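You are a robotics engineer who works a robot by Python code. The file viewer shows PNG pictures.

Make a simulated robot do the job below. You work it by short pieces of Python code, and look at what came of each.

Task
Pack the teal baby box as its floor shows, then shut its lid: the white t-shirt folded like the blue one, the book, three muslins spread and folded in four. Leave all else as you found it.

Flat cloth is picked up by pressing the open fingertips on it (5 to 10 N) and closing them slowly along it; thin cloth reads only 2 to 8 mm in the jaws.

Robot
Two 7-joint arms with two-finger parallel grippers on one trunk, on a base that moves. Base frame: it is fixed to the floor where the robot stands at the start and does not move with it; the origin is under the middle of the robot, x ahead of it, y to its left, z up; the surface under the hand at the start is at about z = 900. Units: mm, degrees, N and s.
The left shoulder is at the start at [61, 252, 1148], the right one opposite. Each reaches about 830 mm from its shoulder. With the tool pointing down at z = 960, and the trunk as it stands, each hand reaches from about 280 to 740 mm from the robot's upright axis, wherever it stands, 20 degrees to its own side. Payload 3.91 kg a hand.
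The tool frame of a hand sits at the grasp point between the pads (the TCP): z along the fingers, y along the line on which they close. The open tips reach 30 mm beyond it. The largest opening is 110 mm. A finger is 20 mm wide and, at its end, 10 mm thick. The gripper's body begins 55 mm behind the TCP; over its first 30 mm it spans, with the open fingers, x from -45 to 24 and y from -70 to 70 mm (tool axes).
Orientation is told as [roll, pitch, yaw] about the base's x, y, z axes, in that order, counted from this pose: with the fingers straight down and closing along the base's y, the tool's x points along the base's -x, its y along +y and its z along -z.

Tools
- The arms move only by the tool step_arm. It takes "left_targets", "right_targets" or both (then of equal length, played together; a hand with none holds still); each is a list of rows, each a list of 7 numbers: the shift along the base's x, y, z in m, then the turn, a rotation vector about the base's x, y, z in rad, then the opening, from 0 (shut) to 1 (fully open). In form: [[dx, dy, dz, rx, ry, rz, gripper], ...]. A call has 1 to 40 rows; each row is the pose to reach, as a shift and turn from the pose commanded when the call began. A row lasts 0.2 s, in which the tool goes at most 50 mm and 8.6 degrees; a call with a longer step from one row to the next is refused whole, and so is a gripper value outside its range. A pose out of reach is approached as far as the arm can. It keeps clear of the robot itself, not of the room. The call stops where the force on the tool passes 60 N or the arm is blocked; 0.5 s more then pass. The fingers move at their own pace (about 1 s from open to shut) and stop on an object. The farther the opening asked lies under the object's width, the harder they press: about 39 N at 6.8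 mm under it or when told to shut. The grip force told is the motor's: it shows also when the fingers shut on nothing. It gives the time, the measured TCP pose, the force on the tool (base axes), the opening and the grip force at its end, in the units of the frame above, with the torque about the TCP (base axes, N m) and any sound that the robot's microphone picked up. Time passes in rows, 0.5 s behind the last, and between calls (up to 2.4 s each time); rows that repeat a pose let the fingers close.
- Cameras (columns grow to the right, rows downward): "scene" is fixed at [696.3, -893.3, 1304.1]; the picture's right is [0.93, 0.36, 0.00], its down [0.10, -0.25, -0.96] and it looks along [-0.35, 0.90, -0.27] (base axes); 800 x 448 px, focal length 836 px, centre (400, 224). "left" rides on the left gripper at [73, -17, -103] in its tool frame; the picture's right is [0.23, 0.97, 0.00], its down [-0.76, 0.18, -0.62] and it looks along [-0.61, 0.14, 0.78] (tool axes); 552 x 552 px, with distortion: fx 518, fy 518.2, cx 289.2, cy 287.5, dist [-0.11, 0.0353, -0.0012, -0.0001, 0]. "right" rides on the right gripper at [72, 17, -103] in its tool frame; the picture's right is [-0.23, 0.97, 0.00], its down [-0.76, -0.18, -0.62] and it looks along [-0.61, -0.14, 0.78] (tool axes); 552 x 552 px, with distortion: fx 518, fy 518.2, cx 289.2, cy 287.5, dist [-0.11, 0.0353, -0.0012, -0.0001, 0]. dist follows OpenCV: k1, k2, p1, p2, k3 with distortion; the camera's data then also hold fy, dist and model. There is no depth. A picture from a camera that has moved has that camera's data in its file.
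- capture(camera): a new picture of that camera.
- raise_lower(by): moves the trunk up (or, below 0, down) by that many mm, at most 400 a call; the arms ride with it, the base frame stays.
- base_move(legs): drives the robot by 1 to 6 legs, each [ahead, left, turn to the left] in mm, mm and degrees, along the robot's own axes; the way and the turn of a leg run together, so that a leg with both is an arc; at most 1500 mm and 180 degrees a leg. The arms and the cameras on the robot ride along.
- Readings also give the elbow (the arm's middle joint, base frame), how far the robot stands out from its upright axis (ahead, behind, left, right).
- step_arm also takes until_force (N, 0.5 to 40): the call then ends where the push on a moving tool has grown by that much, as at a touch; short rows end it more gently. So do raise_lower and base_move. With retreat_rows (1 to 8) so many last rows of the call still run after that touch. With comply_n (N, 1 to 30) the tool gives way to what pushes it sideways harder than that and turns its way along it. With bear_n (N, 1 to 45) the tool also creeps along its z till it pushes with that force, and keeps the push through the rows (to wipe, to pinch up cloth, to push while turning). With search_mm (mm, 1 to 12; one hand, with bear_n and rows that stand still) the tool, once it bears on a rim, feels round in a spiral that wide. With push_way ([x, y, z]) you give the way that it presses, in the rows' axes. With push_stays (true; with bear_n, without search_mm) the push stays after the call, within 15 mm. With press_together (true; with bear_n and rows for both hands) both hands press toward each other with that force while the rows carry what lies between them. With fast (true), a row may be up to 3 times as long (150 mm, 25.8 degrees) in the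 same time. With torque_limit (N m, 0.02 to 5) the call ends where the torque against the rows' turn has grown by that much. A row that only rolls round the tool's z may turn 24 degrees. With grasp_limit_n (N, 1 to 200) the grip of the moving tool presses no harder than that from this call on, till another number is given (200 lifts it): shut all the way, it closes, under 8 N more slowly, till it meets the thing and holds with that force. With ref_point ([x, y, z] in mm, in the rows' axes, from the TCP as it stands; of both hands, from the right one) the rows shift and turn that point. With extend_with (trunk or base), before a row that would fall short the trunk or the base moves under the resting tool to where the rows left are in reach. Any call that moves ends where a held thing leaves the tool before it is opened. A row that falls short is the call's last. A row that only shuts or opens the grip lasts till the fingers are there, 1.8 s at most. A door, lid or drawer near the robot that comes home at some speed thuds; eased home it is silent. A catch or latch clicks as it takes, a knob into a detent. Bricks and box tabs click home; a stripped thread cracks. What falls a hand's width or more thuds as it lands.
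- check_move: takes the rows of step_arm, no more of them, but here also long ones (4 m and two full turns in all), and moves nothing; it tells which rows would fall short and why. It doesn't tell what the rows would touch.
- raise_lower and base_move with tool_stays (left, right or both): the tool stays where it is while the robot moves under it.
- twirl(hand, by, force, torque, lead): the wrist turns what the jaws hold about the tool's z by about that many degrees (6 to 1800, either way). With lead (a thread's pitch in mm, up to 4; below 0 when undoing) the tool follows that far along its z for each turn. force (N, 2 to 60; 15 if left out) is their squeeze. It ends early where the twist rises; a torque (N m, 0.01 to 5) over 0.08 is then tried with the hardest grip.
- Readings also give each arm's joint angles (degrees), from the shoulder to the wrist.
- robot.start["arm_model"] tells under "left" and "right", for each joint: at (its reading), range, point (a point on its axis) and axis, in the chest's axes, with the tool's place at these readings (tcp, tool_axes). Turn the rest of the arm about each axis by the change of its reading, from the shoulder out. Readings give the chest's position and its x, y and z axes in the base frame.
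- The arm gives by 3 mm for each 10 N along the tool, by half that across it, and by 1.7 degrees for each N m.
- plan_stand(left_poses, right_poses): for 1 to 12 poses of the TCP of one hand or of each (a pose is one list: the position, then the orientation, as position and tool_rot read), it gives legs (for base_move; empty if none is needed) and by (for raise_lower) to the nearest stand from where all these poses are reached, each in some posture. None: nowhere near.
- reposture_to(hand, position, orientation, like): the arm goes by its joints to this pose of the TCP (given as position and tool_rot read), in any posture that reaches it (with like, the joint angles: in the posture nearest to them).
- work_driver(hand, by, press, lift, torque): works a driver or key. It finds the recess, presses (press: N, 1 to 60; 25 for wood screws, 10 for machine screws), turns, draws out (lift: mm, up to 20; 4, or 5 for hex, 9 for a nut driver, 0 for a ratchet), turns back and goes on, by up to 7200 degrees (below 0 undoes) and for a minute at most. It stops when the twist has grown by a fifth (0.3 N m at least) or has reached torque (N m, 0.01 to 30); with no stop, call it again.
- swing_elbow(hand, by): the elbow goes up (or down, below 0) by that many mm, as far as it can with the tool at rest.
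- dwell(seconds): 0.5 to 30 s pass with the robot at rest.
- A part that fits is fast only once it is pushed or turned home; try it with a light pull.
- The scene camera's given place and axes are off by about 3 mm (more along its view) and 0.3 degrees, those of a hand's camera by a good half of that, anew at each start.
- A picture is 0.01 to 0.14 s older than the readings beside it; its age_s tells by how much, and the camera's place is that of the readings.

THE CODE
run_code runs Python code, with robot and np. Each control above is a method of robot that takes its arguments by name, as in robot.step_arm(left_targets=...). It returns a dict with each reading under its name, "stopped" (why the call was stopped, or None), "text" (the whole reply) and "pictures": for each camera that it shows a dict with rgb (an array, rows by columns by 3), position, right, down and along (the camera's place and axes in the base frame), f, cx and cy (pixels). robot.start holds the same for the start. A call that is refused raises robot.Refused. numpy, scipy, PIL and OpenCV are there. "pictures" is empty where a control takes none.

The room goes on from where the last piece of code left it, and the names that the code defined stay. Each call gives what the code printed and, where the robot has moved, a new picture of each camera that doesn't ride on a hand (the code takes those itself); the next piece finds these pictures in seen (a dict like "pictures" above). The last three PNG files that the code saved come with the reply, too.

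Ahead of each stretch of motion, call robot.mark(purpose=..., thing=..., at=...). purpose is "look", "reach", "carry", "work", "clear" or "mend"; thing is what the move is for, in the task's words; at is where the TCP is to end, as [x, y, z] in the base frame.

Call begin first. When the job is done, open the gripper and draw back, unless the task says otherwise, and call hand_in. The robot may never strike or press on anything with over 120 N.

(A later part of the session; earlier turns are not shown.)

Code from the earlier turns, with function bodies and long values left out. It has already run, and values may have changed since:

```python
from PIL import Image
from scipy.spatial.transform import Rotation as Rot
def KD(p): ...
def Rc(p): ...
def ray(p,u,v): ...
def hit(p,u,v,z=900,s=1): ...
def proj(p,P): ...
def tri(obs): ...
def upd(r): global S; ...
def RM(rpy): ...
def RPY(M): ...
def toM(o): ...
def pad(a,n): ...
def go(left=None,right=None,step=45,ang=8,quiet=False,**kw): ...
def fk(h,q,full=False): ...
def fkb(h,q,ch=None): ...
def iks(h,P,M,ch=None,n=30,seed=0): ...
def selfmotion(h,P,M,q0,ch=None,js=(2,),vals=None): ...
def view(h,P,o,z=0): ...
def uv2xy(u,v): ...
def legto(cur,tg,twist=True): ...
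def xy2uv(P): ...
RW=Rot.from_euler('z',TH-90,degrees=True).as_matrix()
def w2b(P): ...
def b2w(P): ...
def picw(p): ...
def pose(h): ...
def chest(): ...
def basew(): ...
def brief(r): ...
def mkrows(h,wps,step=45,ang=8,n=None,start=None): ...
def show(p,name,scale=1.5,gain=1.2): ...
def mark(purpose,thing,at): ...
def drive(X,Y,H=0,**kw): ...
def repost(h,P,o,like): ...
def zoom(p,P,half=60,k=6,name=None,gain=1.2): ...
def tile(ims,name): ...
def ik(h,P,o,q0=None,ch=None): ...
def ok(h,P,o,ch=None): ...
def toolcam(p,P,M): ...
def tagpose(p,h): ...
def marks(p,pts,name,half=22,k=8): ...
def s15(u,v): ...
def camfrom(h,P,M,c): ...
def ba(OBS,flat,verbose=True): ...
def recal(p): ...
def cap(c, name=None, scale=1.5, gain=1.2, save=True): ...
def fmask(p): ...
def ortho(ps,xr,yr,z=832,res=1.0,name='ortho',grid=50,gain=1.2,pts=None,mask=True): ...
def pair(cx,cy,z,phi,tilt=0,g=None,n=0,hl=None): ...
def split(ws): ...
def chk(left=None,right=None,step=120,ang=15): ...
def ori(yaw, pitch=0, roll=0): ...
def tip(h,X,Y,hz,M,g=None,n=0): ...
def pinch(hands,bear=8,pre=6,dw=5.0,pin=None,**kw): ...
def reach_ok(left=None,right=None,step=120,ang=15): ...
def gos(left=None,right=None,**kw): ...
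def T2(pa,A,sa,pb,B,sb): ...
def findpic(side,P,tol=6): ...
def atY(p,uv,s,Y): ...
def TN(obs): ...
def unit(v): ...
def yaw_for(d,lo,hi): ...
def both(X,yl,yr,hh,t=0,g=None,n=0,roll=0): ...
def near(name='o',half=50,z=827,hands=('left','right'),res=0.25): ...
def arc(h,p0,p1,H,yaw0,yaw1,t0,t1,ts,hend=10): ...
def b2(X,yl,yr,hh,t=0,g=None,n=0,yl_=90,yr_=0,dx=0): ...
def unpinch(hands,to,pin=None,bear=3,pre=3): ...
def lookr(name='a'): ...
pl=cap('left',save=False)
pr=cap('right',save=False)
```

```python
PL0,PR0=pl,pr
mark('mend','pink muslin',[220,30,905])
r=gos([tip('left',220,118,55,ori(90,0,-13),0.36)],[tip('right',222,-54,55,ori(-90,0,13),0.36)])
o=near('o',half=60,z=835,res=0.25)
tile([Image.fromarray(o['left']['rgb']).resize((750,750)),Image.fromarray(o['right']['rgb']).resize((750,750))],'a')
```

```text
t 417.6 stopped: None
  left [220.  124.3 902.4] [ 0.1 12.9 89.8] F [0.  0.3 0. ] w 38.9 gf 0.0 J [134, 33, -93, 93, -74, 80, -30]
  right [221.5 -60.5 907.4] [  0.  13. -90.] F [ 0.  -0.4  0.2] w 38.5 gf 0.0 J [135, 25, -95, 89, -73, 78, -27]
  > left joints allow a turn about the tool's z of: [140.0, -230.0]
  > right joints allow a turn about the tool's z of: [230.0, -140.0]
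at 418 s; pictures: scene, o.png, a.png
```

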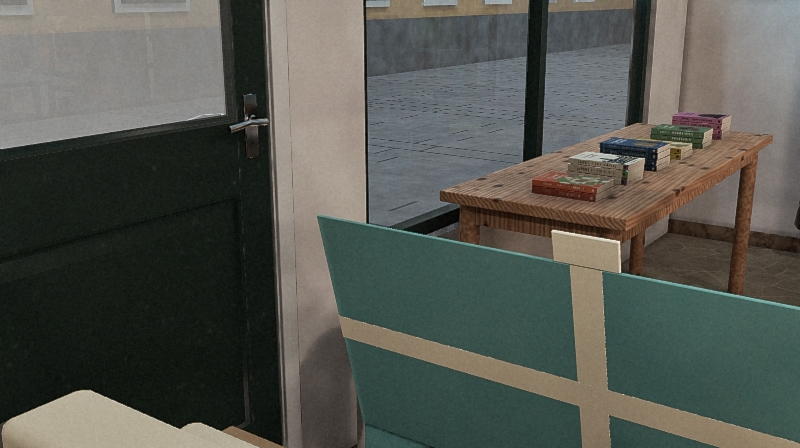

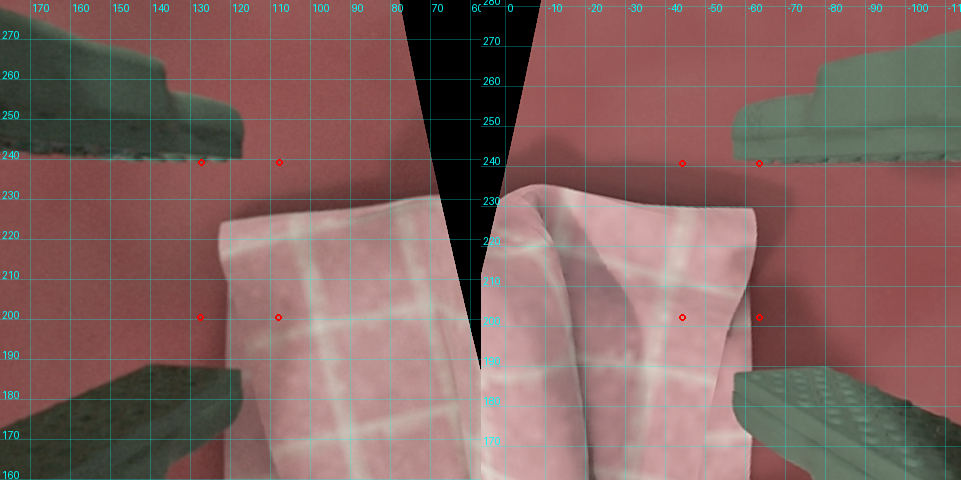

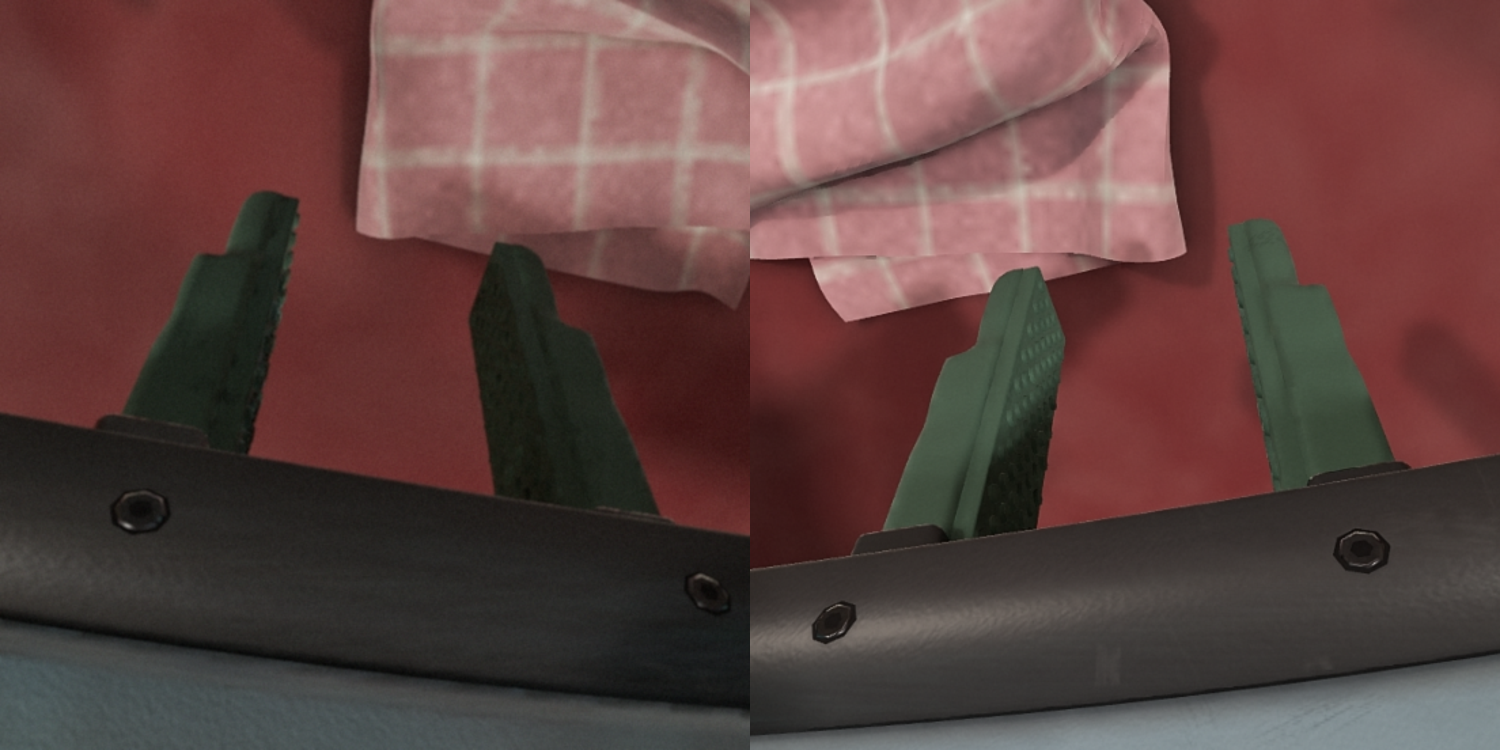

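```python
ims=[ortho([o['left']],(80,260),(30,150),z=829,res=0.3,name=None,grid=10,gain=1.5,mask=False),ortho([o['right']],(80,260),(-90,40),z=829,res=0.3,name=None,grid=10,gain=1.5,mask=False)]
tile(ims,'o')
print('A1',T2(PL0,(445/750*552,30/750*552),1,o['left'],(360/750*552,232/750*552),1))
print('A2',T2(PR0,((1363-750)/750*552,100/750*552),1,o['right'],((1184-750)/750*552,256/750*552),1))
```

```text
A1 (array([221.9, 126.6, 823. ]), [1.2, 1.2])
A2 (array([228.5, -62.3, 833.7]), [0.8, 0.8])
at 418 s; pictures: o.png
```

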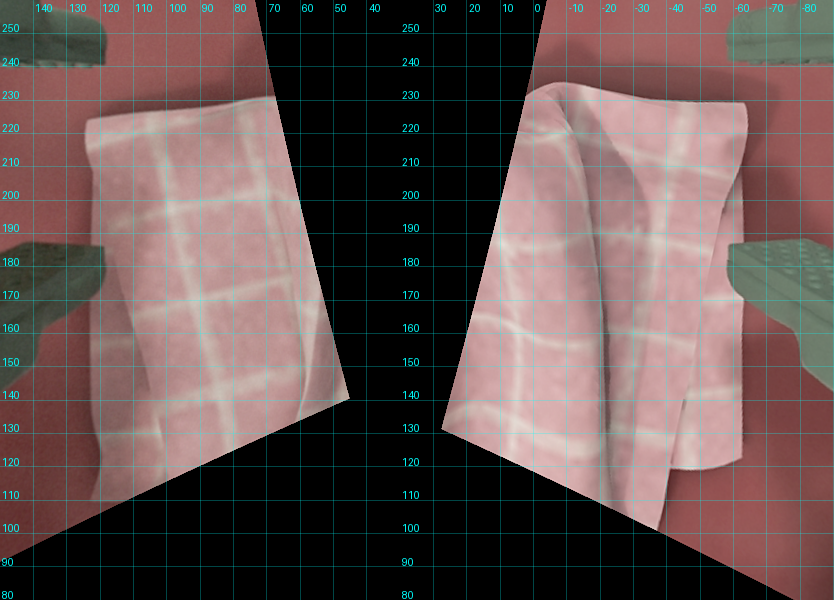

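```python
mark('mend','pink muslin',[217,30,850])
r=gos([tip('left',219,107,25,ori(92,0,-11),0.345),tip('left',219,107,8,ori(92,0,-11),0.345)],[tip('right',213,-46,25,ori(-94,0,11),0.27),tip('right',213,-46,8,ori(-94,0,11),0.27)],quiet=True)
r=pinch(['left','right'],bear=5,pre=6,dw=4,grasp_limit_n=28)
o=near('o',half=50,z=829,res=0.2)
```

```text
t 423.2 stopped: None
  left [218.6 111.3 848.8] [ 0.1 11.2 92.1] F [0.7 1.  6.1] w 1.9 gf 23.8 J [130, 31, -98, 93, -79, 75, -26]
  right [213.  -49.6 856.1] [ -0.3  11.1 -93.8] F [-0.1 -1.3  6. ] w 2.2 gf 23.4 J [132, 24, -98, 91, -78, 74, -20]
  > left_mean force: [0.18, -0.09, 4.26]
  > right_mean force: [-0.75, -0.04, 3.98]
  > left joints allow a turn about the tool's z of: [140.0, -200.0]
  > right joints allow a turn about the tool's z of: [220.0, -150.0]
at 423 s; pictures: scene, o.png
```

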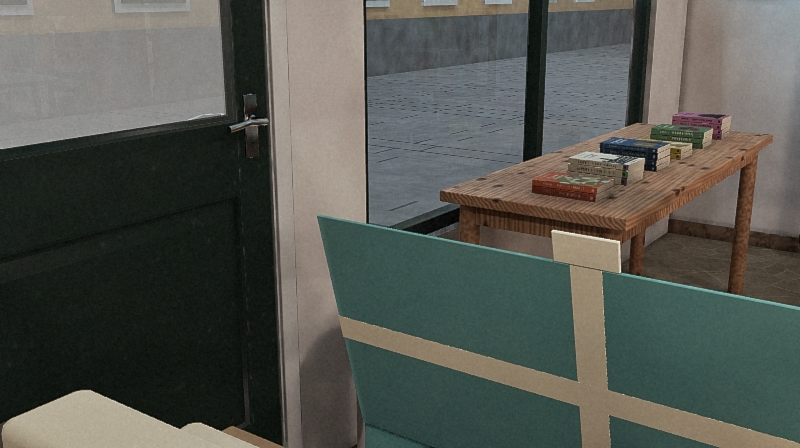

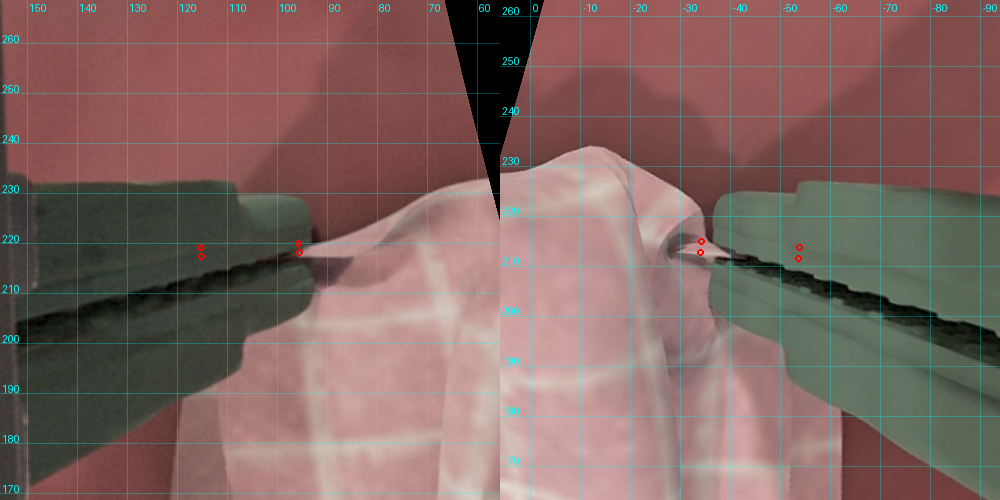

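```python
mark('mend','pink muslin',[200,30,1000])
r=gos([tip('left',216,120,50,ori(91,0,-9),0),tip('left',212,138,150,ori(90,0,-3),0)],[tip('right',212,-60,50,ori(-92,0,9),0),tip('right',212,-82,150,ori(-90,0,3),0)],step=25,quiet=True)
r=go([tip('left',212,155,152,ori(90,0,-3),0)],[tip('right',212,-99,152,ori(-90,0,3),0)],step=3,until_force=1.0)
pl=cap('left',save=False); pr=cap('right',save=False)
tile([Image.fromarray(pl['rgb']).resize((750,750)),Image.fromarray(pr['rgb']).resize((750,750))],'a')
```

```text
t 427.3 stopped: stopped in row 6 (left hand): the force on the tool changed by as much as was asked; the commanded pose now lies on the row's line, as far along as the tool got
  left [212.6 151.5 999. ] [ 0.1  2.9 90. ] F [ 0.5 -0.9  0.1] w 1.9 gf 23.7 J [145, 30, -93, 88, -70, 95, -31]
  right [ 213.1  -95.4 1004.6] [ -0.2   3.3 -90.1] F [-0.1  0.6  0.2] w 2.2 gf 23.4 J [146, 24, -93, 85, -68, 94, -28]
  > left joints allow a turn about the tool's z of: [140.0, -210.0]
  > right joints allow a turn about the tool's z of: [210.0, -140.0]
  > stopped in row 6 (left hand): the force on the tool changed by as much as was asked; the commanded pose now lies on the row's line, as far along as the tool got
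at 428 s; pictures: scene, a.png
```

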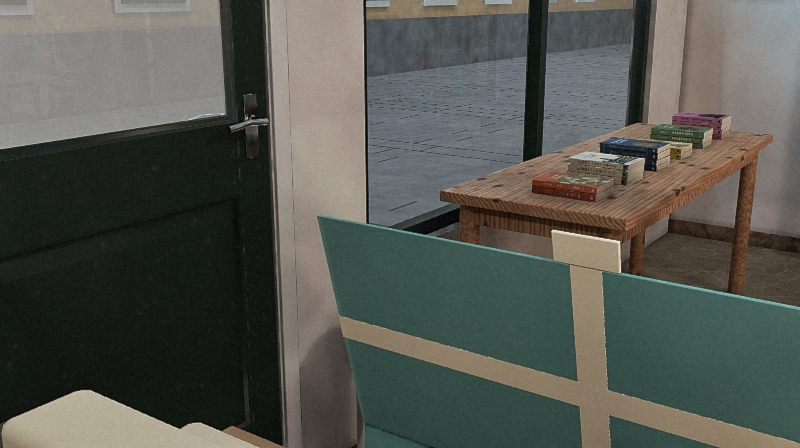

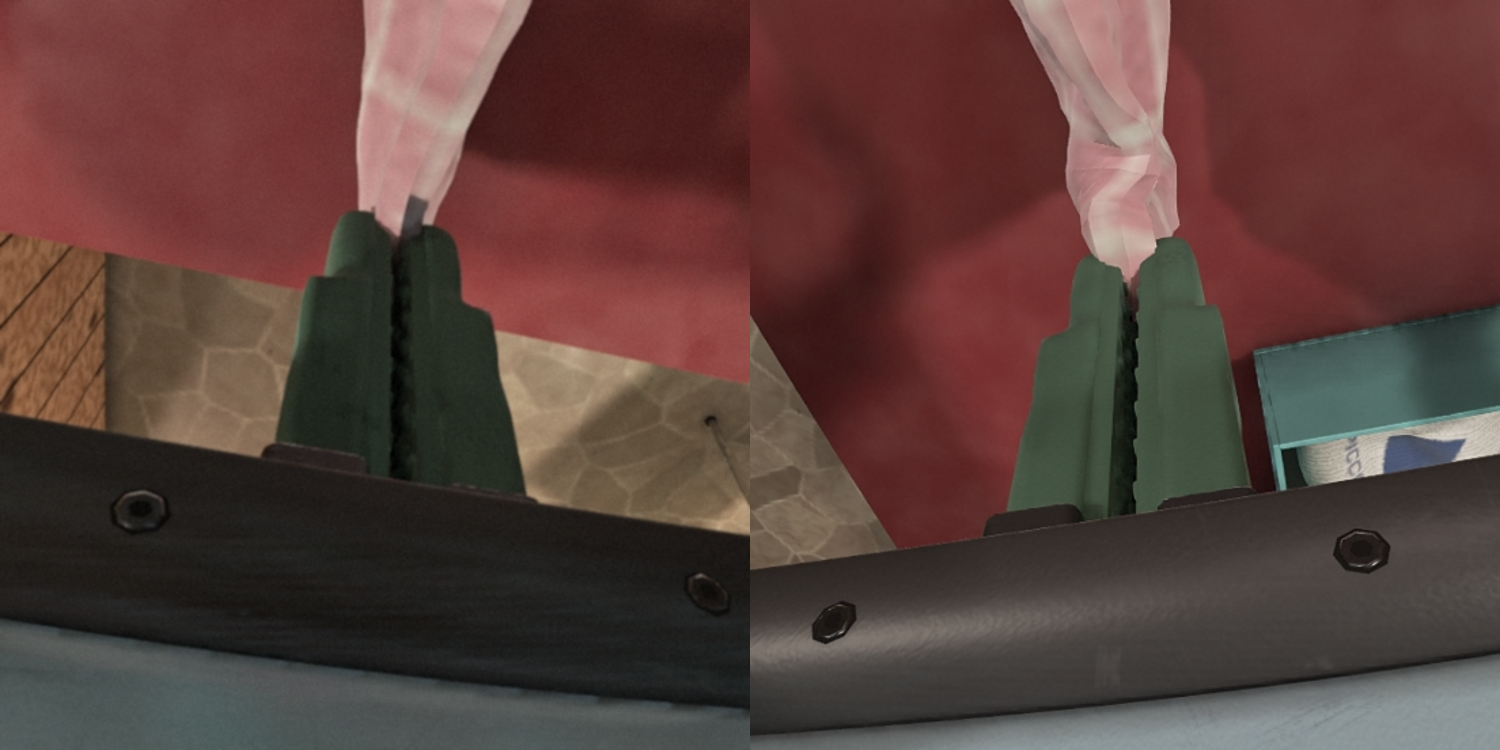

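```python
yl,yr=149.5,-93
mark('work','pink muslin',[125,28,865])
ws=[both(X,yl,yr,h,t,0) for X,h,t in [(260,156,0),(285,150,-3),(280,130,-8),(255,110,-14),(225,87,-21),(195,61,-28),(165,33,-34),(140,12,-38)]]
rel=[both(140,yl,yr,13,-38,0.13,2),both(128,yl,yr,19,-38,0.16,2),both(112,yl,yr,38,-34,0.25,1)]
print(reach_ok(**split(ws+rel)))
r=gos(**split(ws),step=22)
o=near('o',half=80,z=829,res=0.3)
```

```text
True
t 431.9 stopped: None
  left [120.6 148.5 853.9] [-38.2   0.3  90.1] F [ 0.1 -0.5  0. ] w 1.9 gf 24.1 J [138, 39, -109, 139, -129, 83, 16]
  right [120.5 -93.8 859.1] [ 38.1  -0.1 -90.1] F [ 0.1 -0.3 -0.1] w 2.2 gf 23.3 J [141, 29, -110, 136, -124, 83, 22]
  > left joints allow a turn about the tool's z of: [210.0, -190.0]
  > right joints allow a turn about the tool's z of: [180.0, -210.0]
at 432 s; pictures: scene, o.png
```

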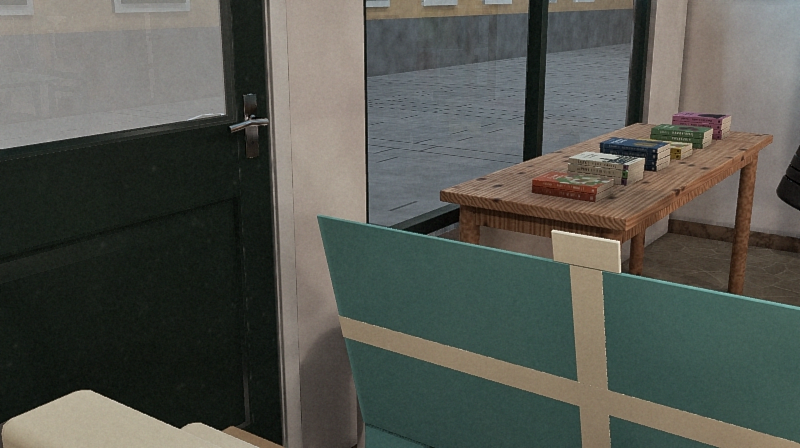

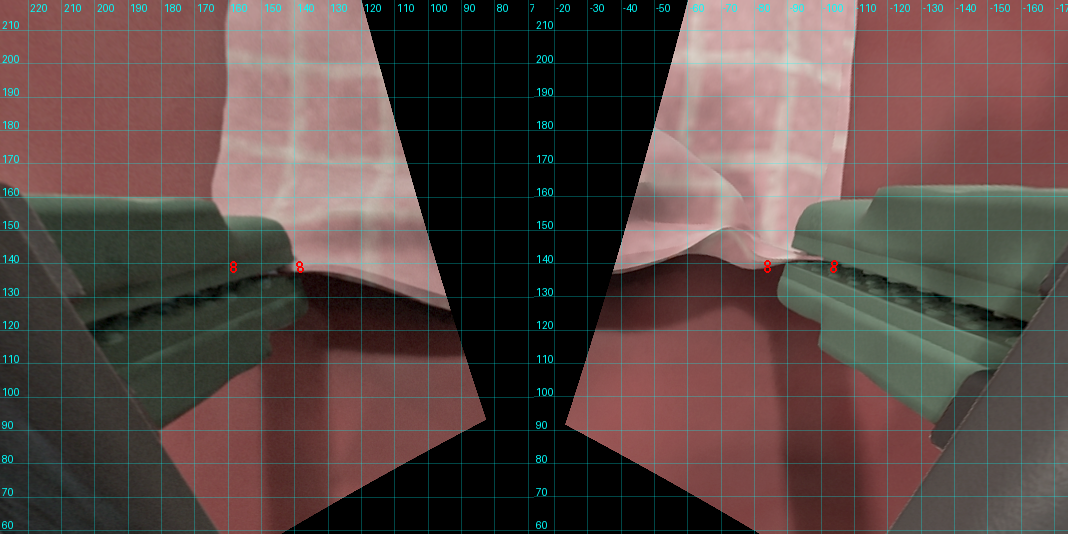

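```python
mark('clear','pink muslin',[100,28,890])
r=gos(**split(rel),quiet=True)
mark('reach','pink muslin',[190,28,1040])
L=[tip('left',200,130,140,ori(135,-10),0.4),tip('left',290,95,205,ori(172,5),0.5)]
R=[tip('right',100,-70,140,ori(-40,-12),0.4),tip('right',95,-25,205,ori(5,-3),0.5)]
r=gos(left=L,right=R)
pl=cap('left',save=False); pr=cap('right',save=False)
tile([ortho([pl],(60,320),(-140,200),z=828,res=0.5,name=None,grid=25),ortho([pr],(60,320),(-140,200),z=828,res=0.5,name=None,grid=25)],'o')
tile([Image.fromarray(pl['rgb']).resize((800,800)),Image.fromarray(pr['rgb']).rotate(180).resize((800,800))],'a')
```

```text
t 436.9 stopped: None
  left [ 292.7   95.  1052.7] [  0.5  -4.7 171.9] F [0.1 0.1 0.1] w 55.1 gf 0.1 J [147, 4, -95, 41, -69, 108, 31]
  right [  93.1  -24.7 1059. ] [-0.4 -2.9  5.4] F [ 0.3 -0.7  0.2] w 56.2 gf 0.0 J [152, 18, -83, 100, -63, 99, -100]
  > left joints allow a turn about the tool's z of: [200.0, -140.0]
  > right joints allow a turn about the tool's z of: [280.0, -70.0]
at 437 s; pictures: scene, o.png, a.png
```

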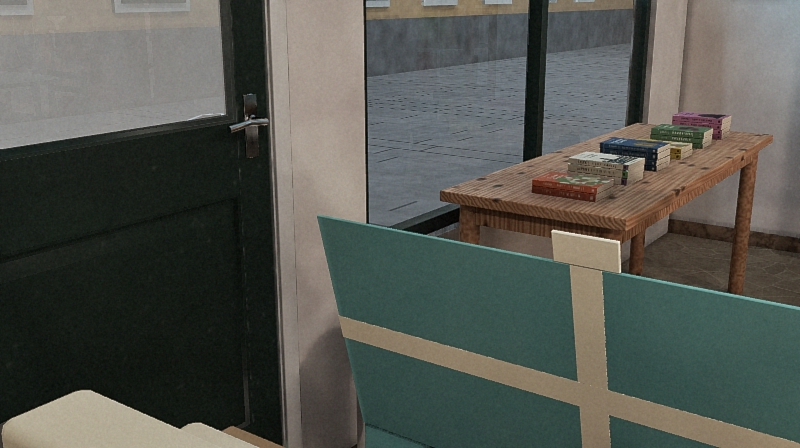

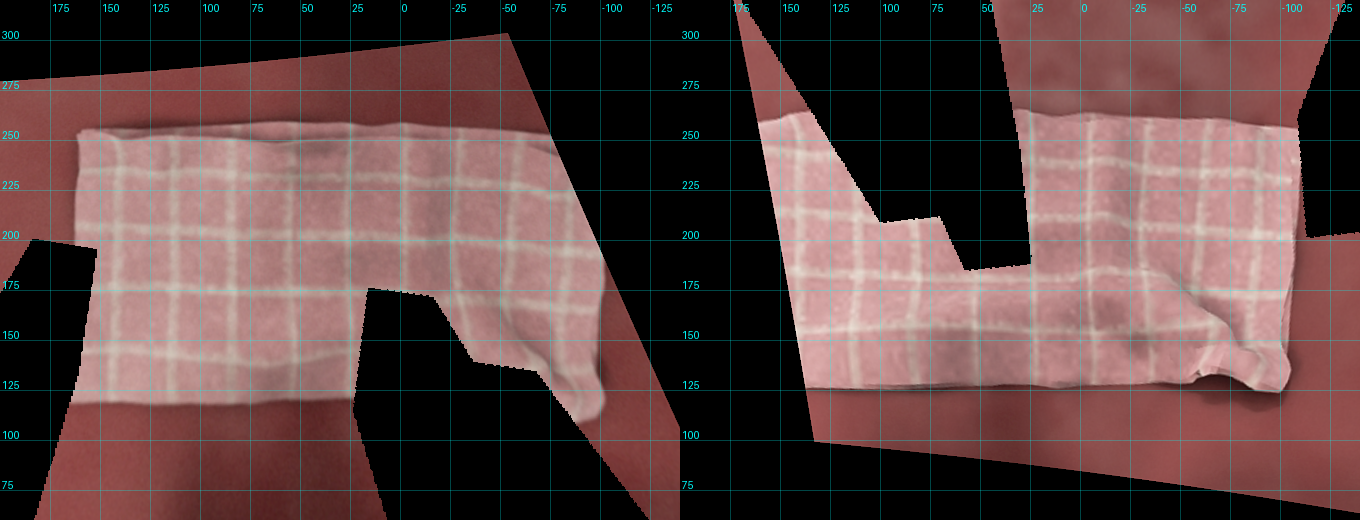

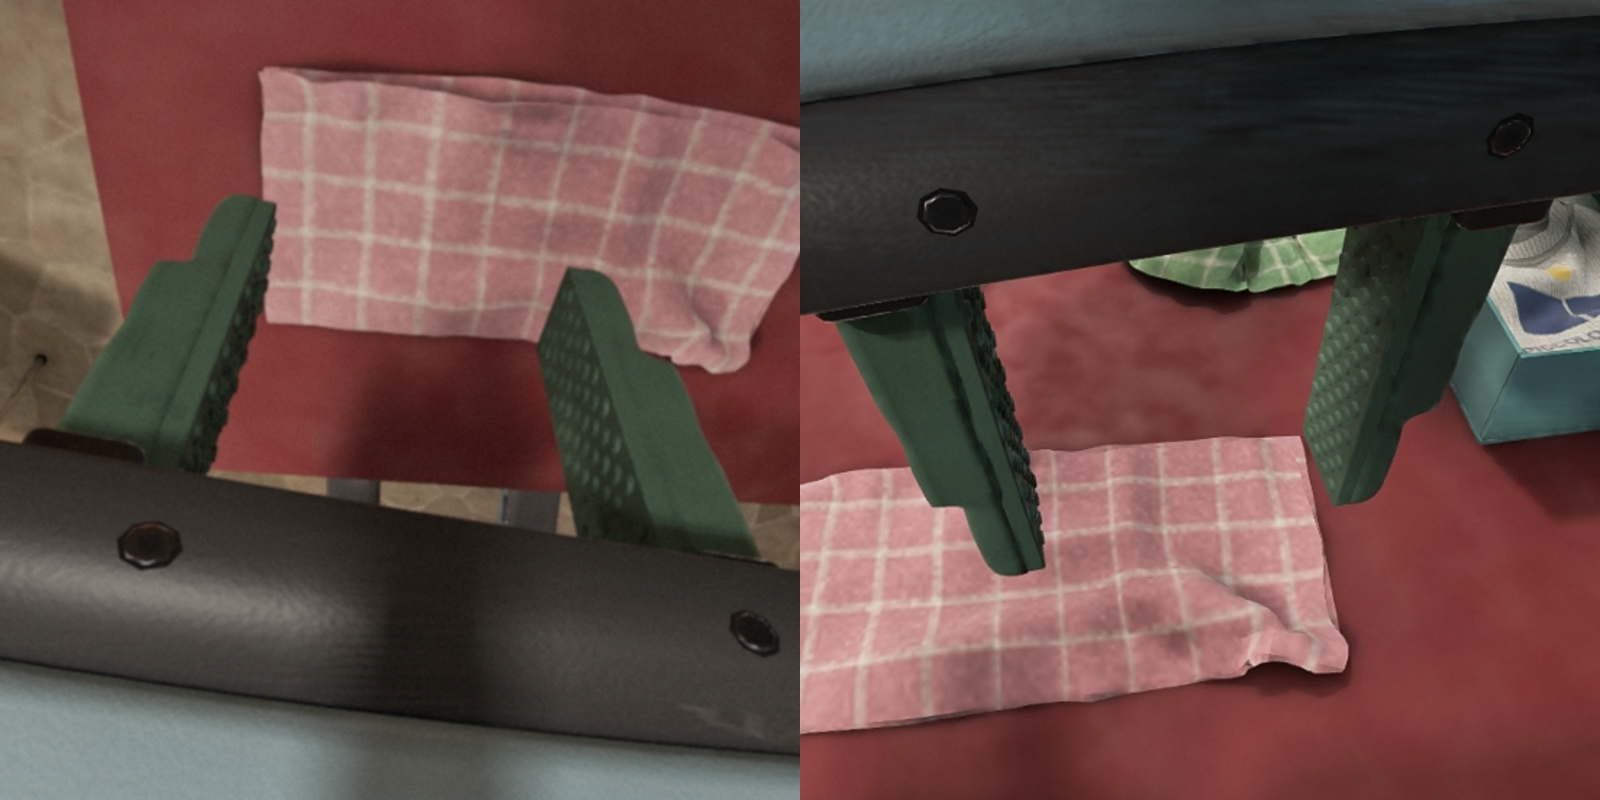

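```python
mark('reach','pink muslin',[190,28,865])
L=[tip('left',256,45,90,ori(180,1),0.47),tip('left',247,29,18,ori(180,0),0.47)]
R=[tip('right',126,18,90,ori(0,-1),0.47),tip('right',134,27,22,ori(0,0),0.47)]
r=gos(L,R)
o=near('o',half=55,z=829,res=0.2)
```

```text
t 438.5 stopped: None
  left [246.6  29.  865.6] [   0.     0.  -179.9] F [0.2 0.1 0.1] w 52.2 gf 0.1 J [134, 9, -100, 73, -78, 84, 62]
  right [134.3  27.4 876.1] [ 0.1 -0.2 -0.5] F [ 0.2 -0.4  0.4] w 53.3 gf 0.0 J [135, 10, -96, 96, -79, 84, -94]
  > left joints allow a turn about the tool's z of: [230.0, -110.0]
  > right joints allow a turn about the tool's z of: [290.0, -70.0]
at 439 s; pictures: scene, o.png
```

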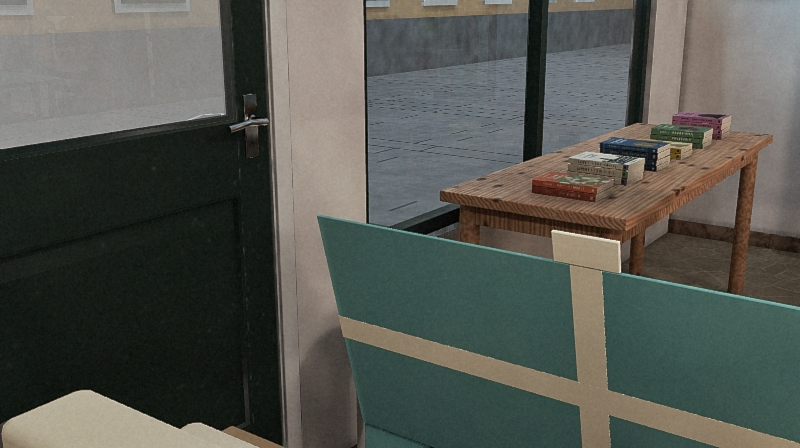

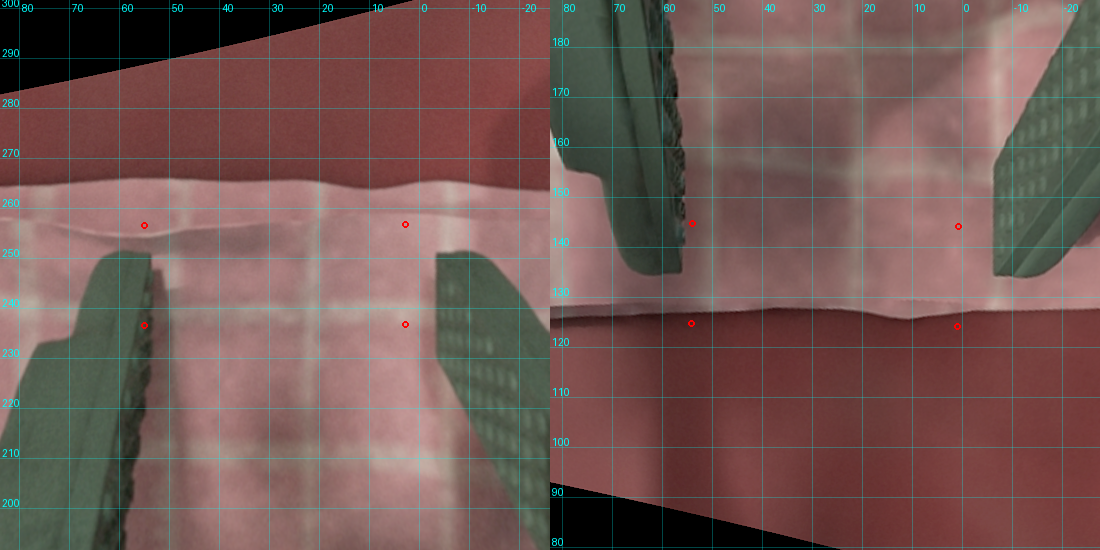

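```python
r=go([tip('left',255,24,6,ori(180,0),0.47)],[tip('right',135,24,7,ori(0,0),0.47)],quiet=True)
mark('work','pink muslin',[195,24,850])
r=pinch(['left','right'],bear=8,pre=6,dw=4,grasp_limit_n=28)
pl=cap('left',save=False); pr=cap('right',save=False)
tile([Image.fromarray(pl['rgb']).resize((800,800)),Image.fromarray(pr['rgb']).rotate(180).resize((800,800))],'a')
```

```text
t 443.5 stopped: None
  left [254.5  24.2 847.7] [-1.000e-01 -1.000e-01  1.796e+02] F [-0.3  0.   6.9] w 1.9 gf 24.3 J [131, 8, -100, 70, -79, 83, 60]
  right [134.4  25.1 855.8] [ 0.3 -0.1  0.4] F [0.8 1.3 9.3] w 1.9 gf 26.4 J [134, 10, -98, 96, -81, 82, -95]
  > left_mean force: [0.62, -0.49, 6.91]
  > right_mean force: [-0.16, -0.39, 7.3]
  > left joints allow a turn about the tool's z of: [230.0, -110.0]
  > right joints allow a turn about the tool's z of: [290.0, -70.0]
at 444 s; pictures: scene, a.png
```

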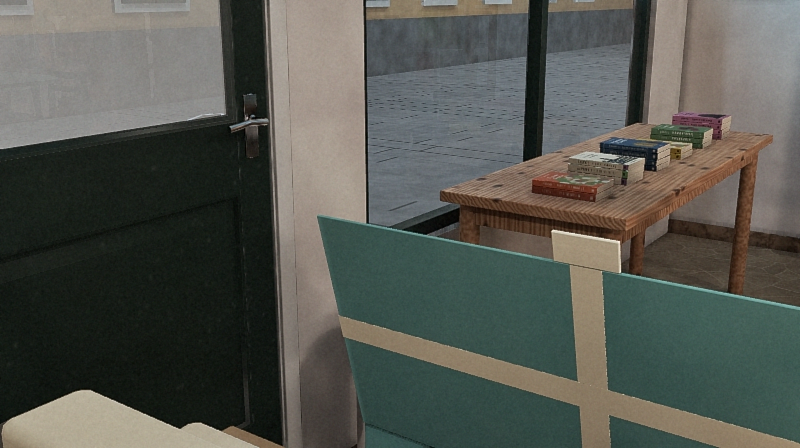

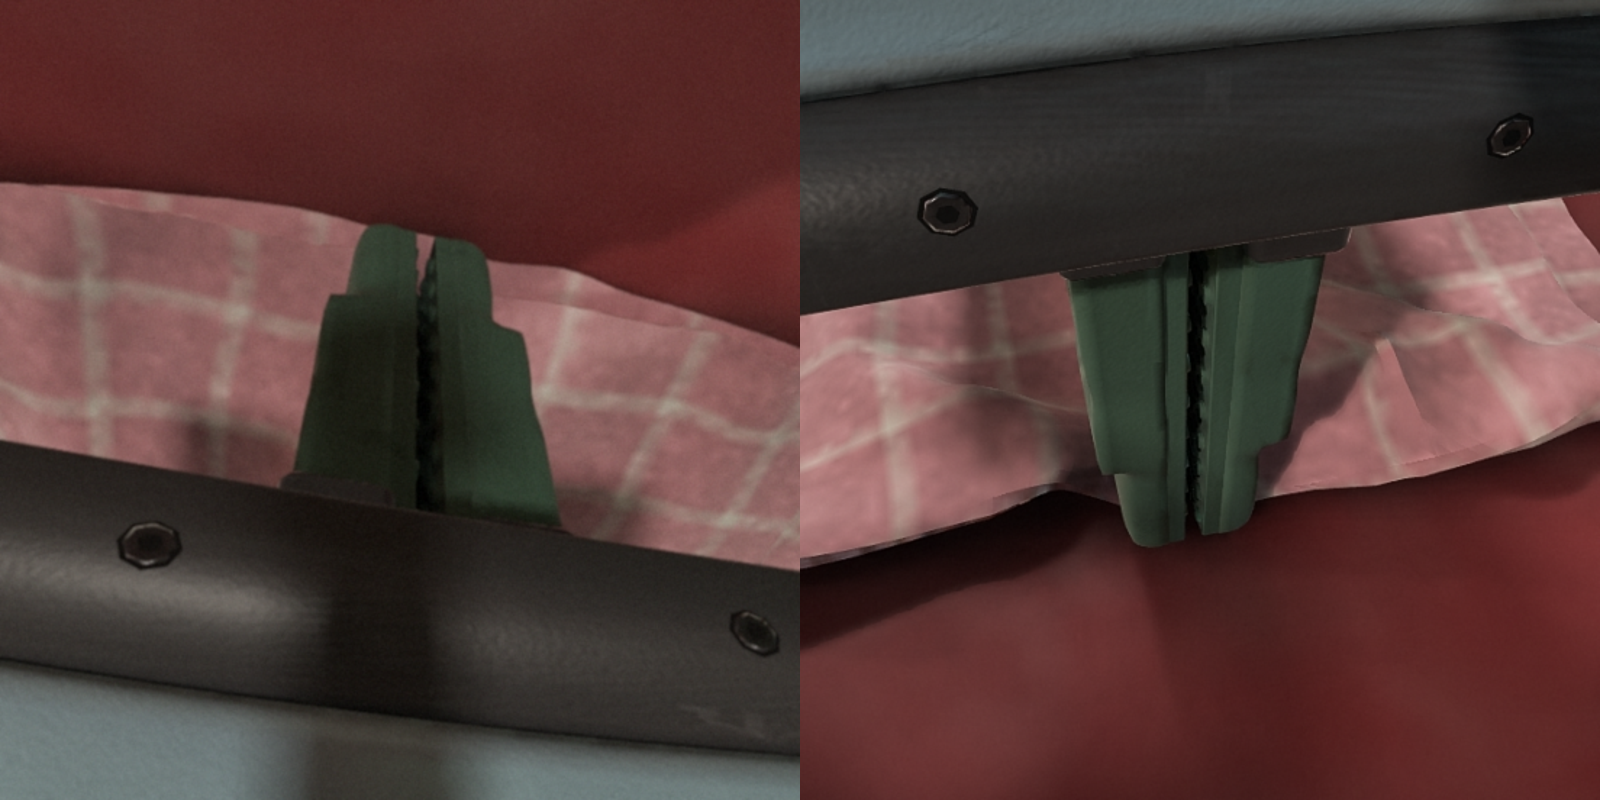

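```python
mark('mend','pink muslin',[262,24,858])
d=RW@np.array([-1.,0,0])
r=upd(robot.step_arm(left_targets=[[float(x) for x in list(d*s/1000)+[0,0,0,0]] for s in (0,2,4,6,8,9)],bear_n=3))
r=go([tip('left',246,24,6,ori(180,0),0,1),tip('left',246,24,7,ori(180,0),0.16,2),tip('left',264,24,12,ori(180,0),0.42,3)])
o=near('o',half=55,z=827,res=0.15,hands=('left',))
```

```text
t 446.9 stopped: None
  left [263.5  24.5 858.4] [ 1.000e-01 -4.000e-01 -1.798e+02] F [0.2 0.1 0.2] w 45.9 gf 0.1 J [132, 7, -100, 67, -78, 85, 59]
  right [134.5  25.1 855.8] [0.3 0.  0.4] F [-0.4  1.   9.8] w 1.9 gf 25.9 J [134, 10, -98, 96, -80, 82, -95]
  > left joints allow a turn about the tool's z of: [230.0, -110.0]
at 447 s; pictures: scene, o.png
```

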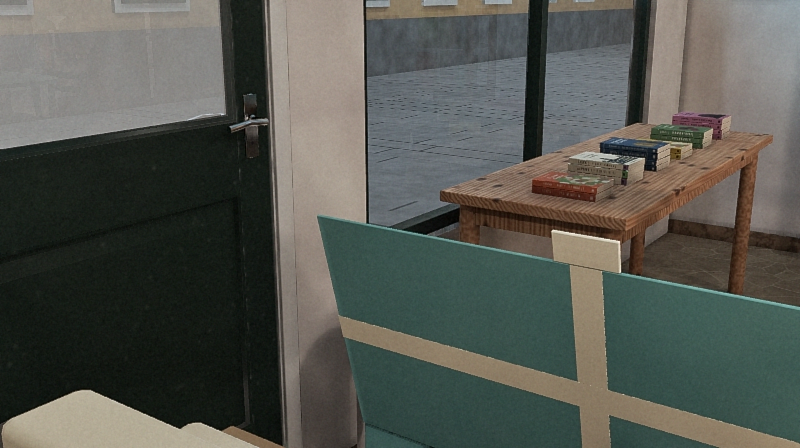

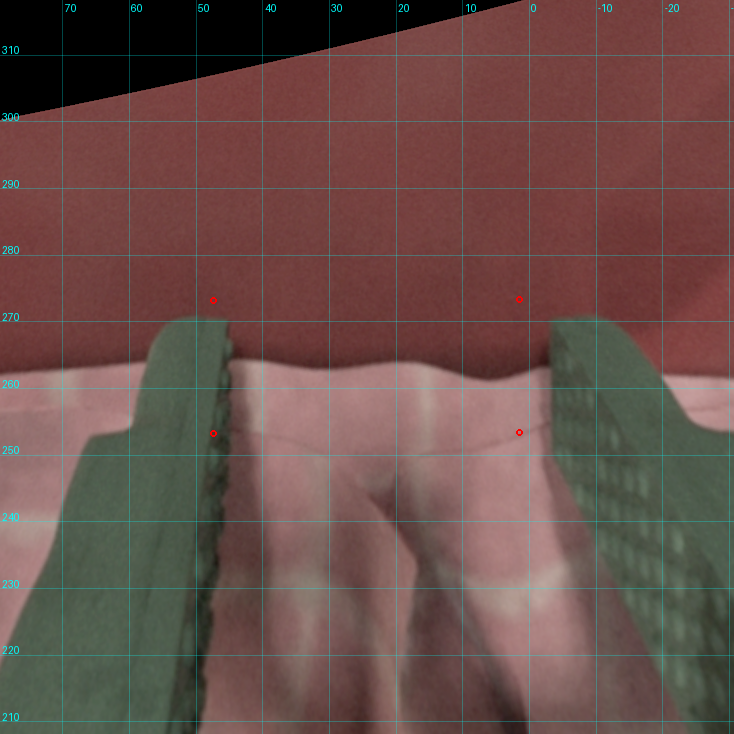

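```python
mark('mend','pink muslin',[263,22,848])
r=go([tip('left',263,22,6,ori(180,-2),0.39)],quiet=True)
r=pinch(['left'],bear=7,pre=6,dw=4,grasp_limit_n=28)
pl=cap('left',name='a',scale=1.8,gain=1.5)
```

```text
t 457.1 stopped: None
  left [262.3  21.7 847.6] [   0.3    2.5 -179.9] F [0.7 0.3 7.2] w 0.0 gf 0.4 J [132, 7, -101, 70, -81, 81, 61]
  right [134.4  25.1 855.8] [ 0.3 -0.1  0.4] F [0.6 1.1 9.3] w 1.9 gf 25.9 J [134, 10, -98, 96, -81, 82, -95]
  > left_mean force: [0.41, -0.67, 6.73]
  > right_mean force: [1.0, -0.92, 9.34]
  > left joints allow a turn about the tool's z of: [230.0, -110.0]
at 457 s; pictures: scene, a.png
```

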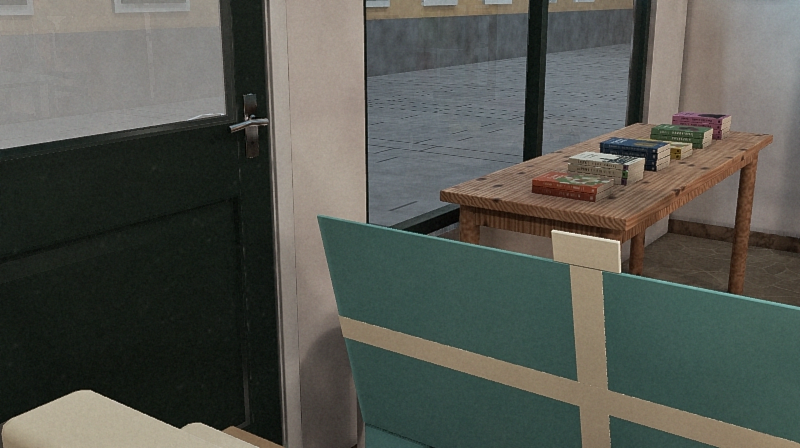

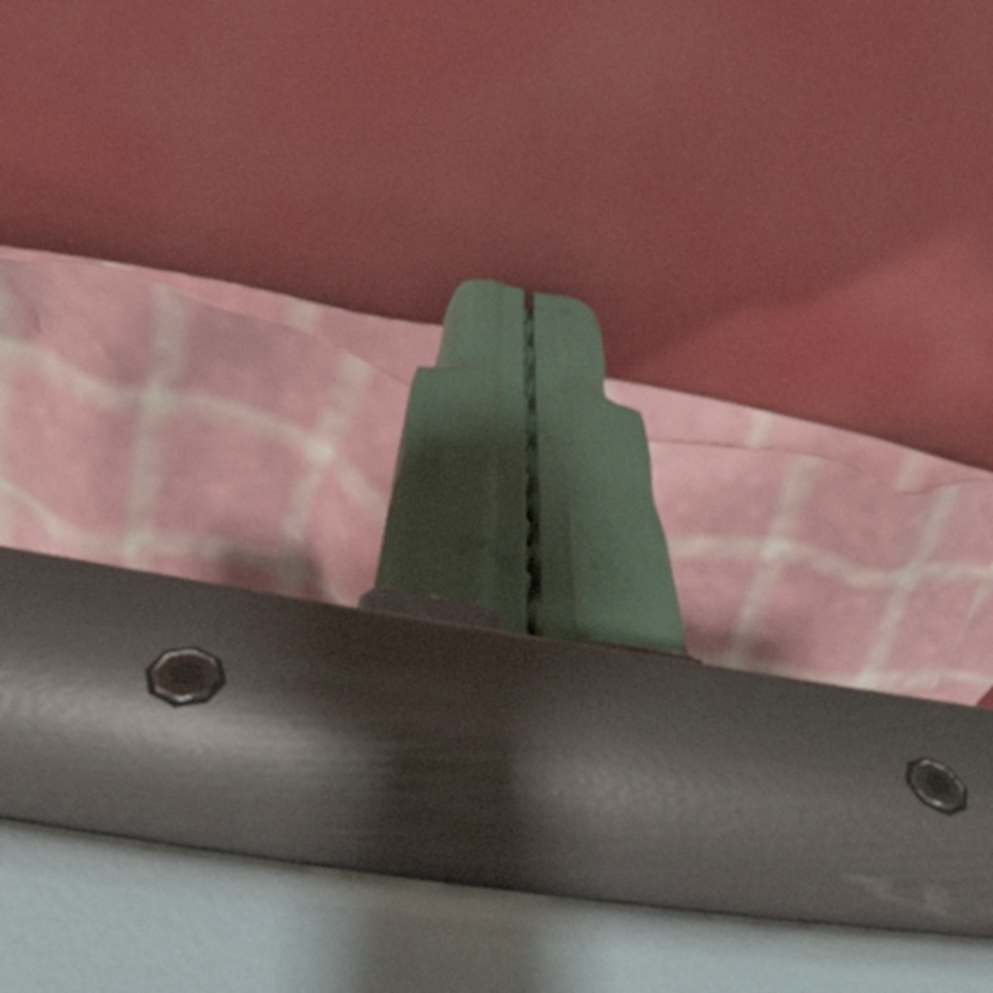

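```python
mark('mend','pink muslin',[135,25,960])
L=[tip('left',264,23,12,ori(180,0),0.1,1),tip('left',255,70,80,ori(155,0),0.33),tip('left',140,138,85,ori(90,0,-4),0.35)]
R=[tip('right',135,25,5,ori(0,0),0.22,2),tip('right',133,22,55,ori(-5,0),0.33),tip('right',136,-74,85,ori(-90,0,4),0.35)]
r=gos(L,R)
o=near('o',half=65,z=831,res=0.25)
tile([Image.fromarray(o['left']['rgb']).resize((750,750)),Image.fromarray(o['right']['rgb']).resize((750,750))],'a')
```

```text
t 460.5 stopped: None
  left [140.  139.6 930. ] [-0.2  4.  89.7] F [0.1 0.2 0.2] w 38.9 gf 0.0 J [136, 37, -89, 110, -76, 90, -16]
  right [136.7 -77.9 934.6] [ -0.8   4.4 -90.4] F [ 0.4 -0.6  0.5] w 36.6 gf 0.0 J [146, 29, -100, 106, -69, 81, -14]
  > left joints allow a turn about the tool's z of: [150.0, -190.0]
  > right joints allow a turn about the tool's z of: [200.0, -160.0]
at 461 s; pictures: scene, o.png, a.png
```

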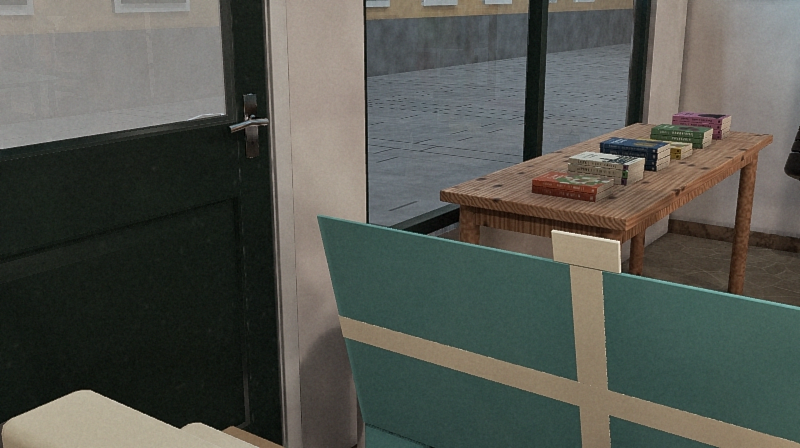

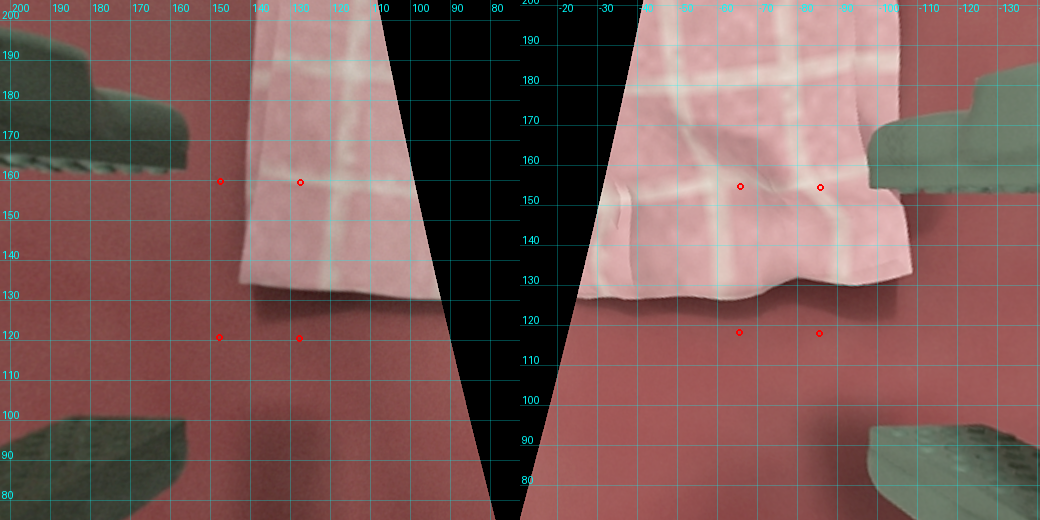

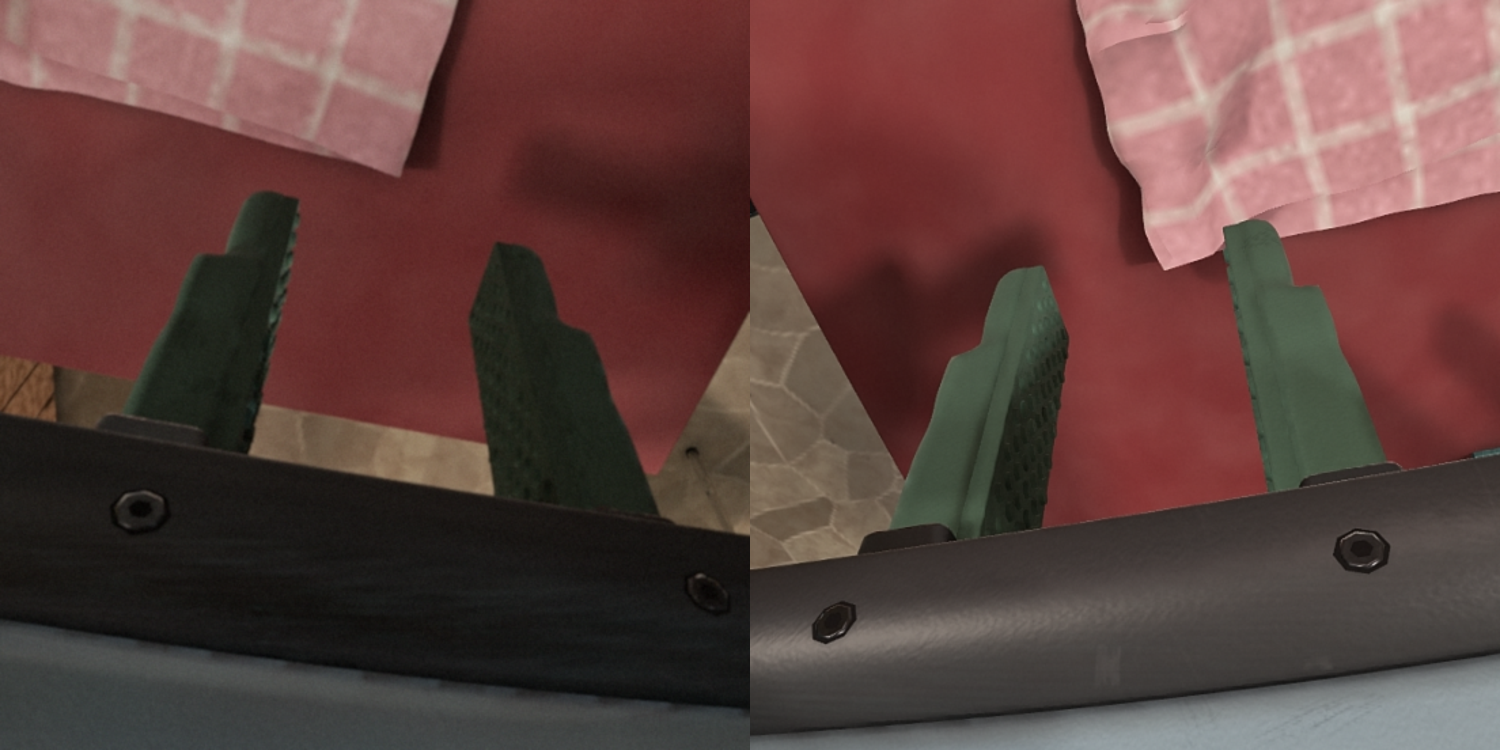

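```python
def pair(cx,cy,h,ang,half=122,lean=0,g=None,n=0):
    # hands on a line through (cx,cy); ang=0: left at +Y; ang=90: left near. lean>0: wrists toward the pair's own +X (turned by ang)
    Rz=Rot.from_euler('z',ang,degrees=True).as_matrix(); u=Rz@np.array([0,1,0.])
    return (tip('left',cx+half*u[0],cy+half*u[1],h,Rz@ori(90,lean),g,n), tip('right',cx-half*u[0],cy-half*u[1],h,Rz@ori(-90,lean),g,n))
def emu(ws,bx,by):
    b=basew(); d=np.array([b[0]-bx,b[1]-by,0])
    return [tuple((w[0]+d,)+tuple(w[1:]) for w in p) for p in ws]
for bx,by,y1 in [(-335,7,20),(-335,7,-20),(-360,7,-20),(-380,7,-30),(-380,7,-50)]:
    y0=y1+140
    ws=[pair(135,20,155,0),pair(125,y0-60,155,45),pair(110,y0+5,152,90),pair(110,y0,130,90,lean=-8),pair(110,y0-55,87,90,lean=-21),pair(110,y1,12,90,lean=-35),pair(110,y1-28,38,90,lean=-32)]
    print(bx,by,y1,end=' : '); chk(**split(emu(ws,bx,by)))
```

```text
-335 7 20 : 13 right hand would fall short: row 7, 8, 9 (row 7: the arm would meet the robot's body; short by 24.0 mm and 7.0 degrees; another posture of the arm reaches the last pose; with extend_with the robot looks for a place from which the rows are in reach)
-335 7 -20 : 13 left hand would fall short: row 12, 13 (row 12: the arm would meet the robot's body; short by 36.0 mm and 5.0 degrees; the last pose is in reach with the trunk moved by 100.0 mm; with extend_with the robot looks for a place from which the rows are in reach)
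right hand would fall short: row 8, 9 (row 8: the arm would meet the robot's body; short by 38.0 mm and 12.0 degrees; another posture of the arm reaches the last pose; with extend_with the robot looks for a place from which the rows are in reach)
-360 7 -20 : 13 left hand would fall short: row 12, 13 (row 12: the arm would meet the robot's body; short by 30.0 mm and 4.0 degrees; the last pose is in reach with the trunk moved by 100.0 mm; with extend_with the robot looks for a place from which the rows are in reach)
right hand would fall short: row 7, 8, 9 (row 7: the arm would meet the robot's body; short by 4.0 mm and 1.0 degrees; another posture of the arm reaches the last pose; with extend_with the robot looks for a place from which the rows are in reach)
-380 7 -30 : 13 left hand would fall short: row 12, 13 (row 12: the arm would meet the robot's body; short by 38.0 mm and 5.0 degrees; the last pose is in reach with the trunk moved by 150.0 mm; with extend_with the robot looks for a place from which the rows are in reach)
right hand would fall short: row 7, 8, 9 (row 7: the arm would meet the robot's body; short by 12.0 mm and 3.0 degrees; another posture of the arm reaches the last pose; with extend_with the robot looks for a place from which the rows are in reach)
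-380 7 -50 : 13 left hand would fall short: row 12, 13 (row 12: the arm would meet the robot's body; short by 53.0 mm and 7.0 degrees; no clear posture reaches the last pose from here; it does with the base 0.0 mm ahead and -100.0 to the left; it does with the tool turned by [-12.0, 25.0, -11.0] degrees about the base axes; with extend_with the robot looks for a place from which the rows are in reach)
right hand would fall short: row 8, 9 (row 8: the arm would meet the robot's body; short by 45.0 mm and 14.0 degrees; another posture of the arm reaches the last pose; with extend_with the robot looks for a place from which the rows are in reach)
at 461 s; pictures: scene
```

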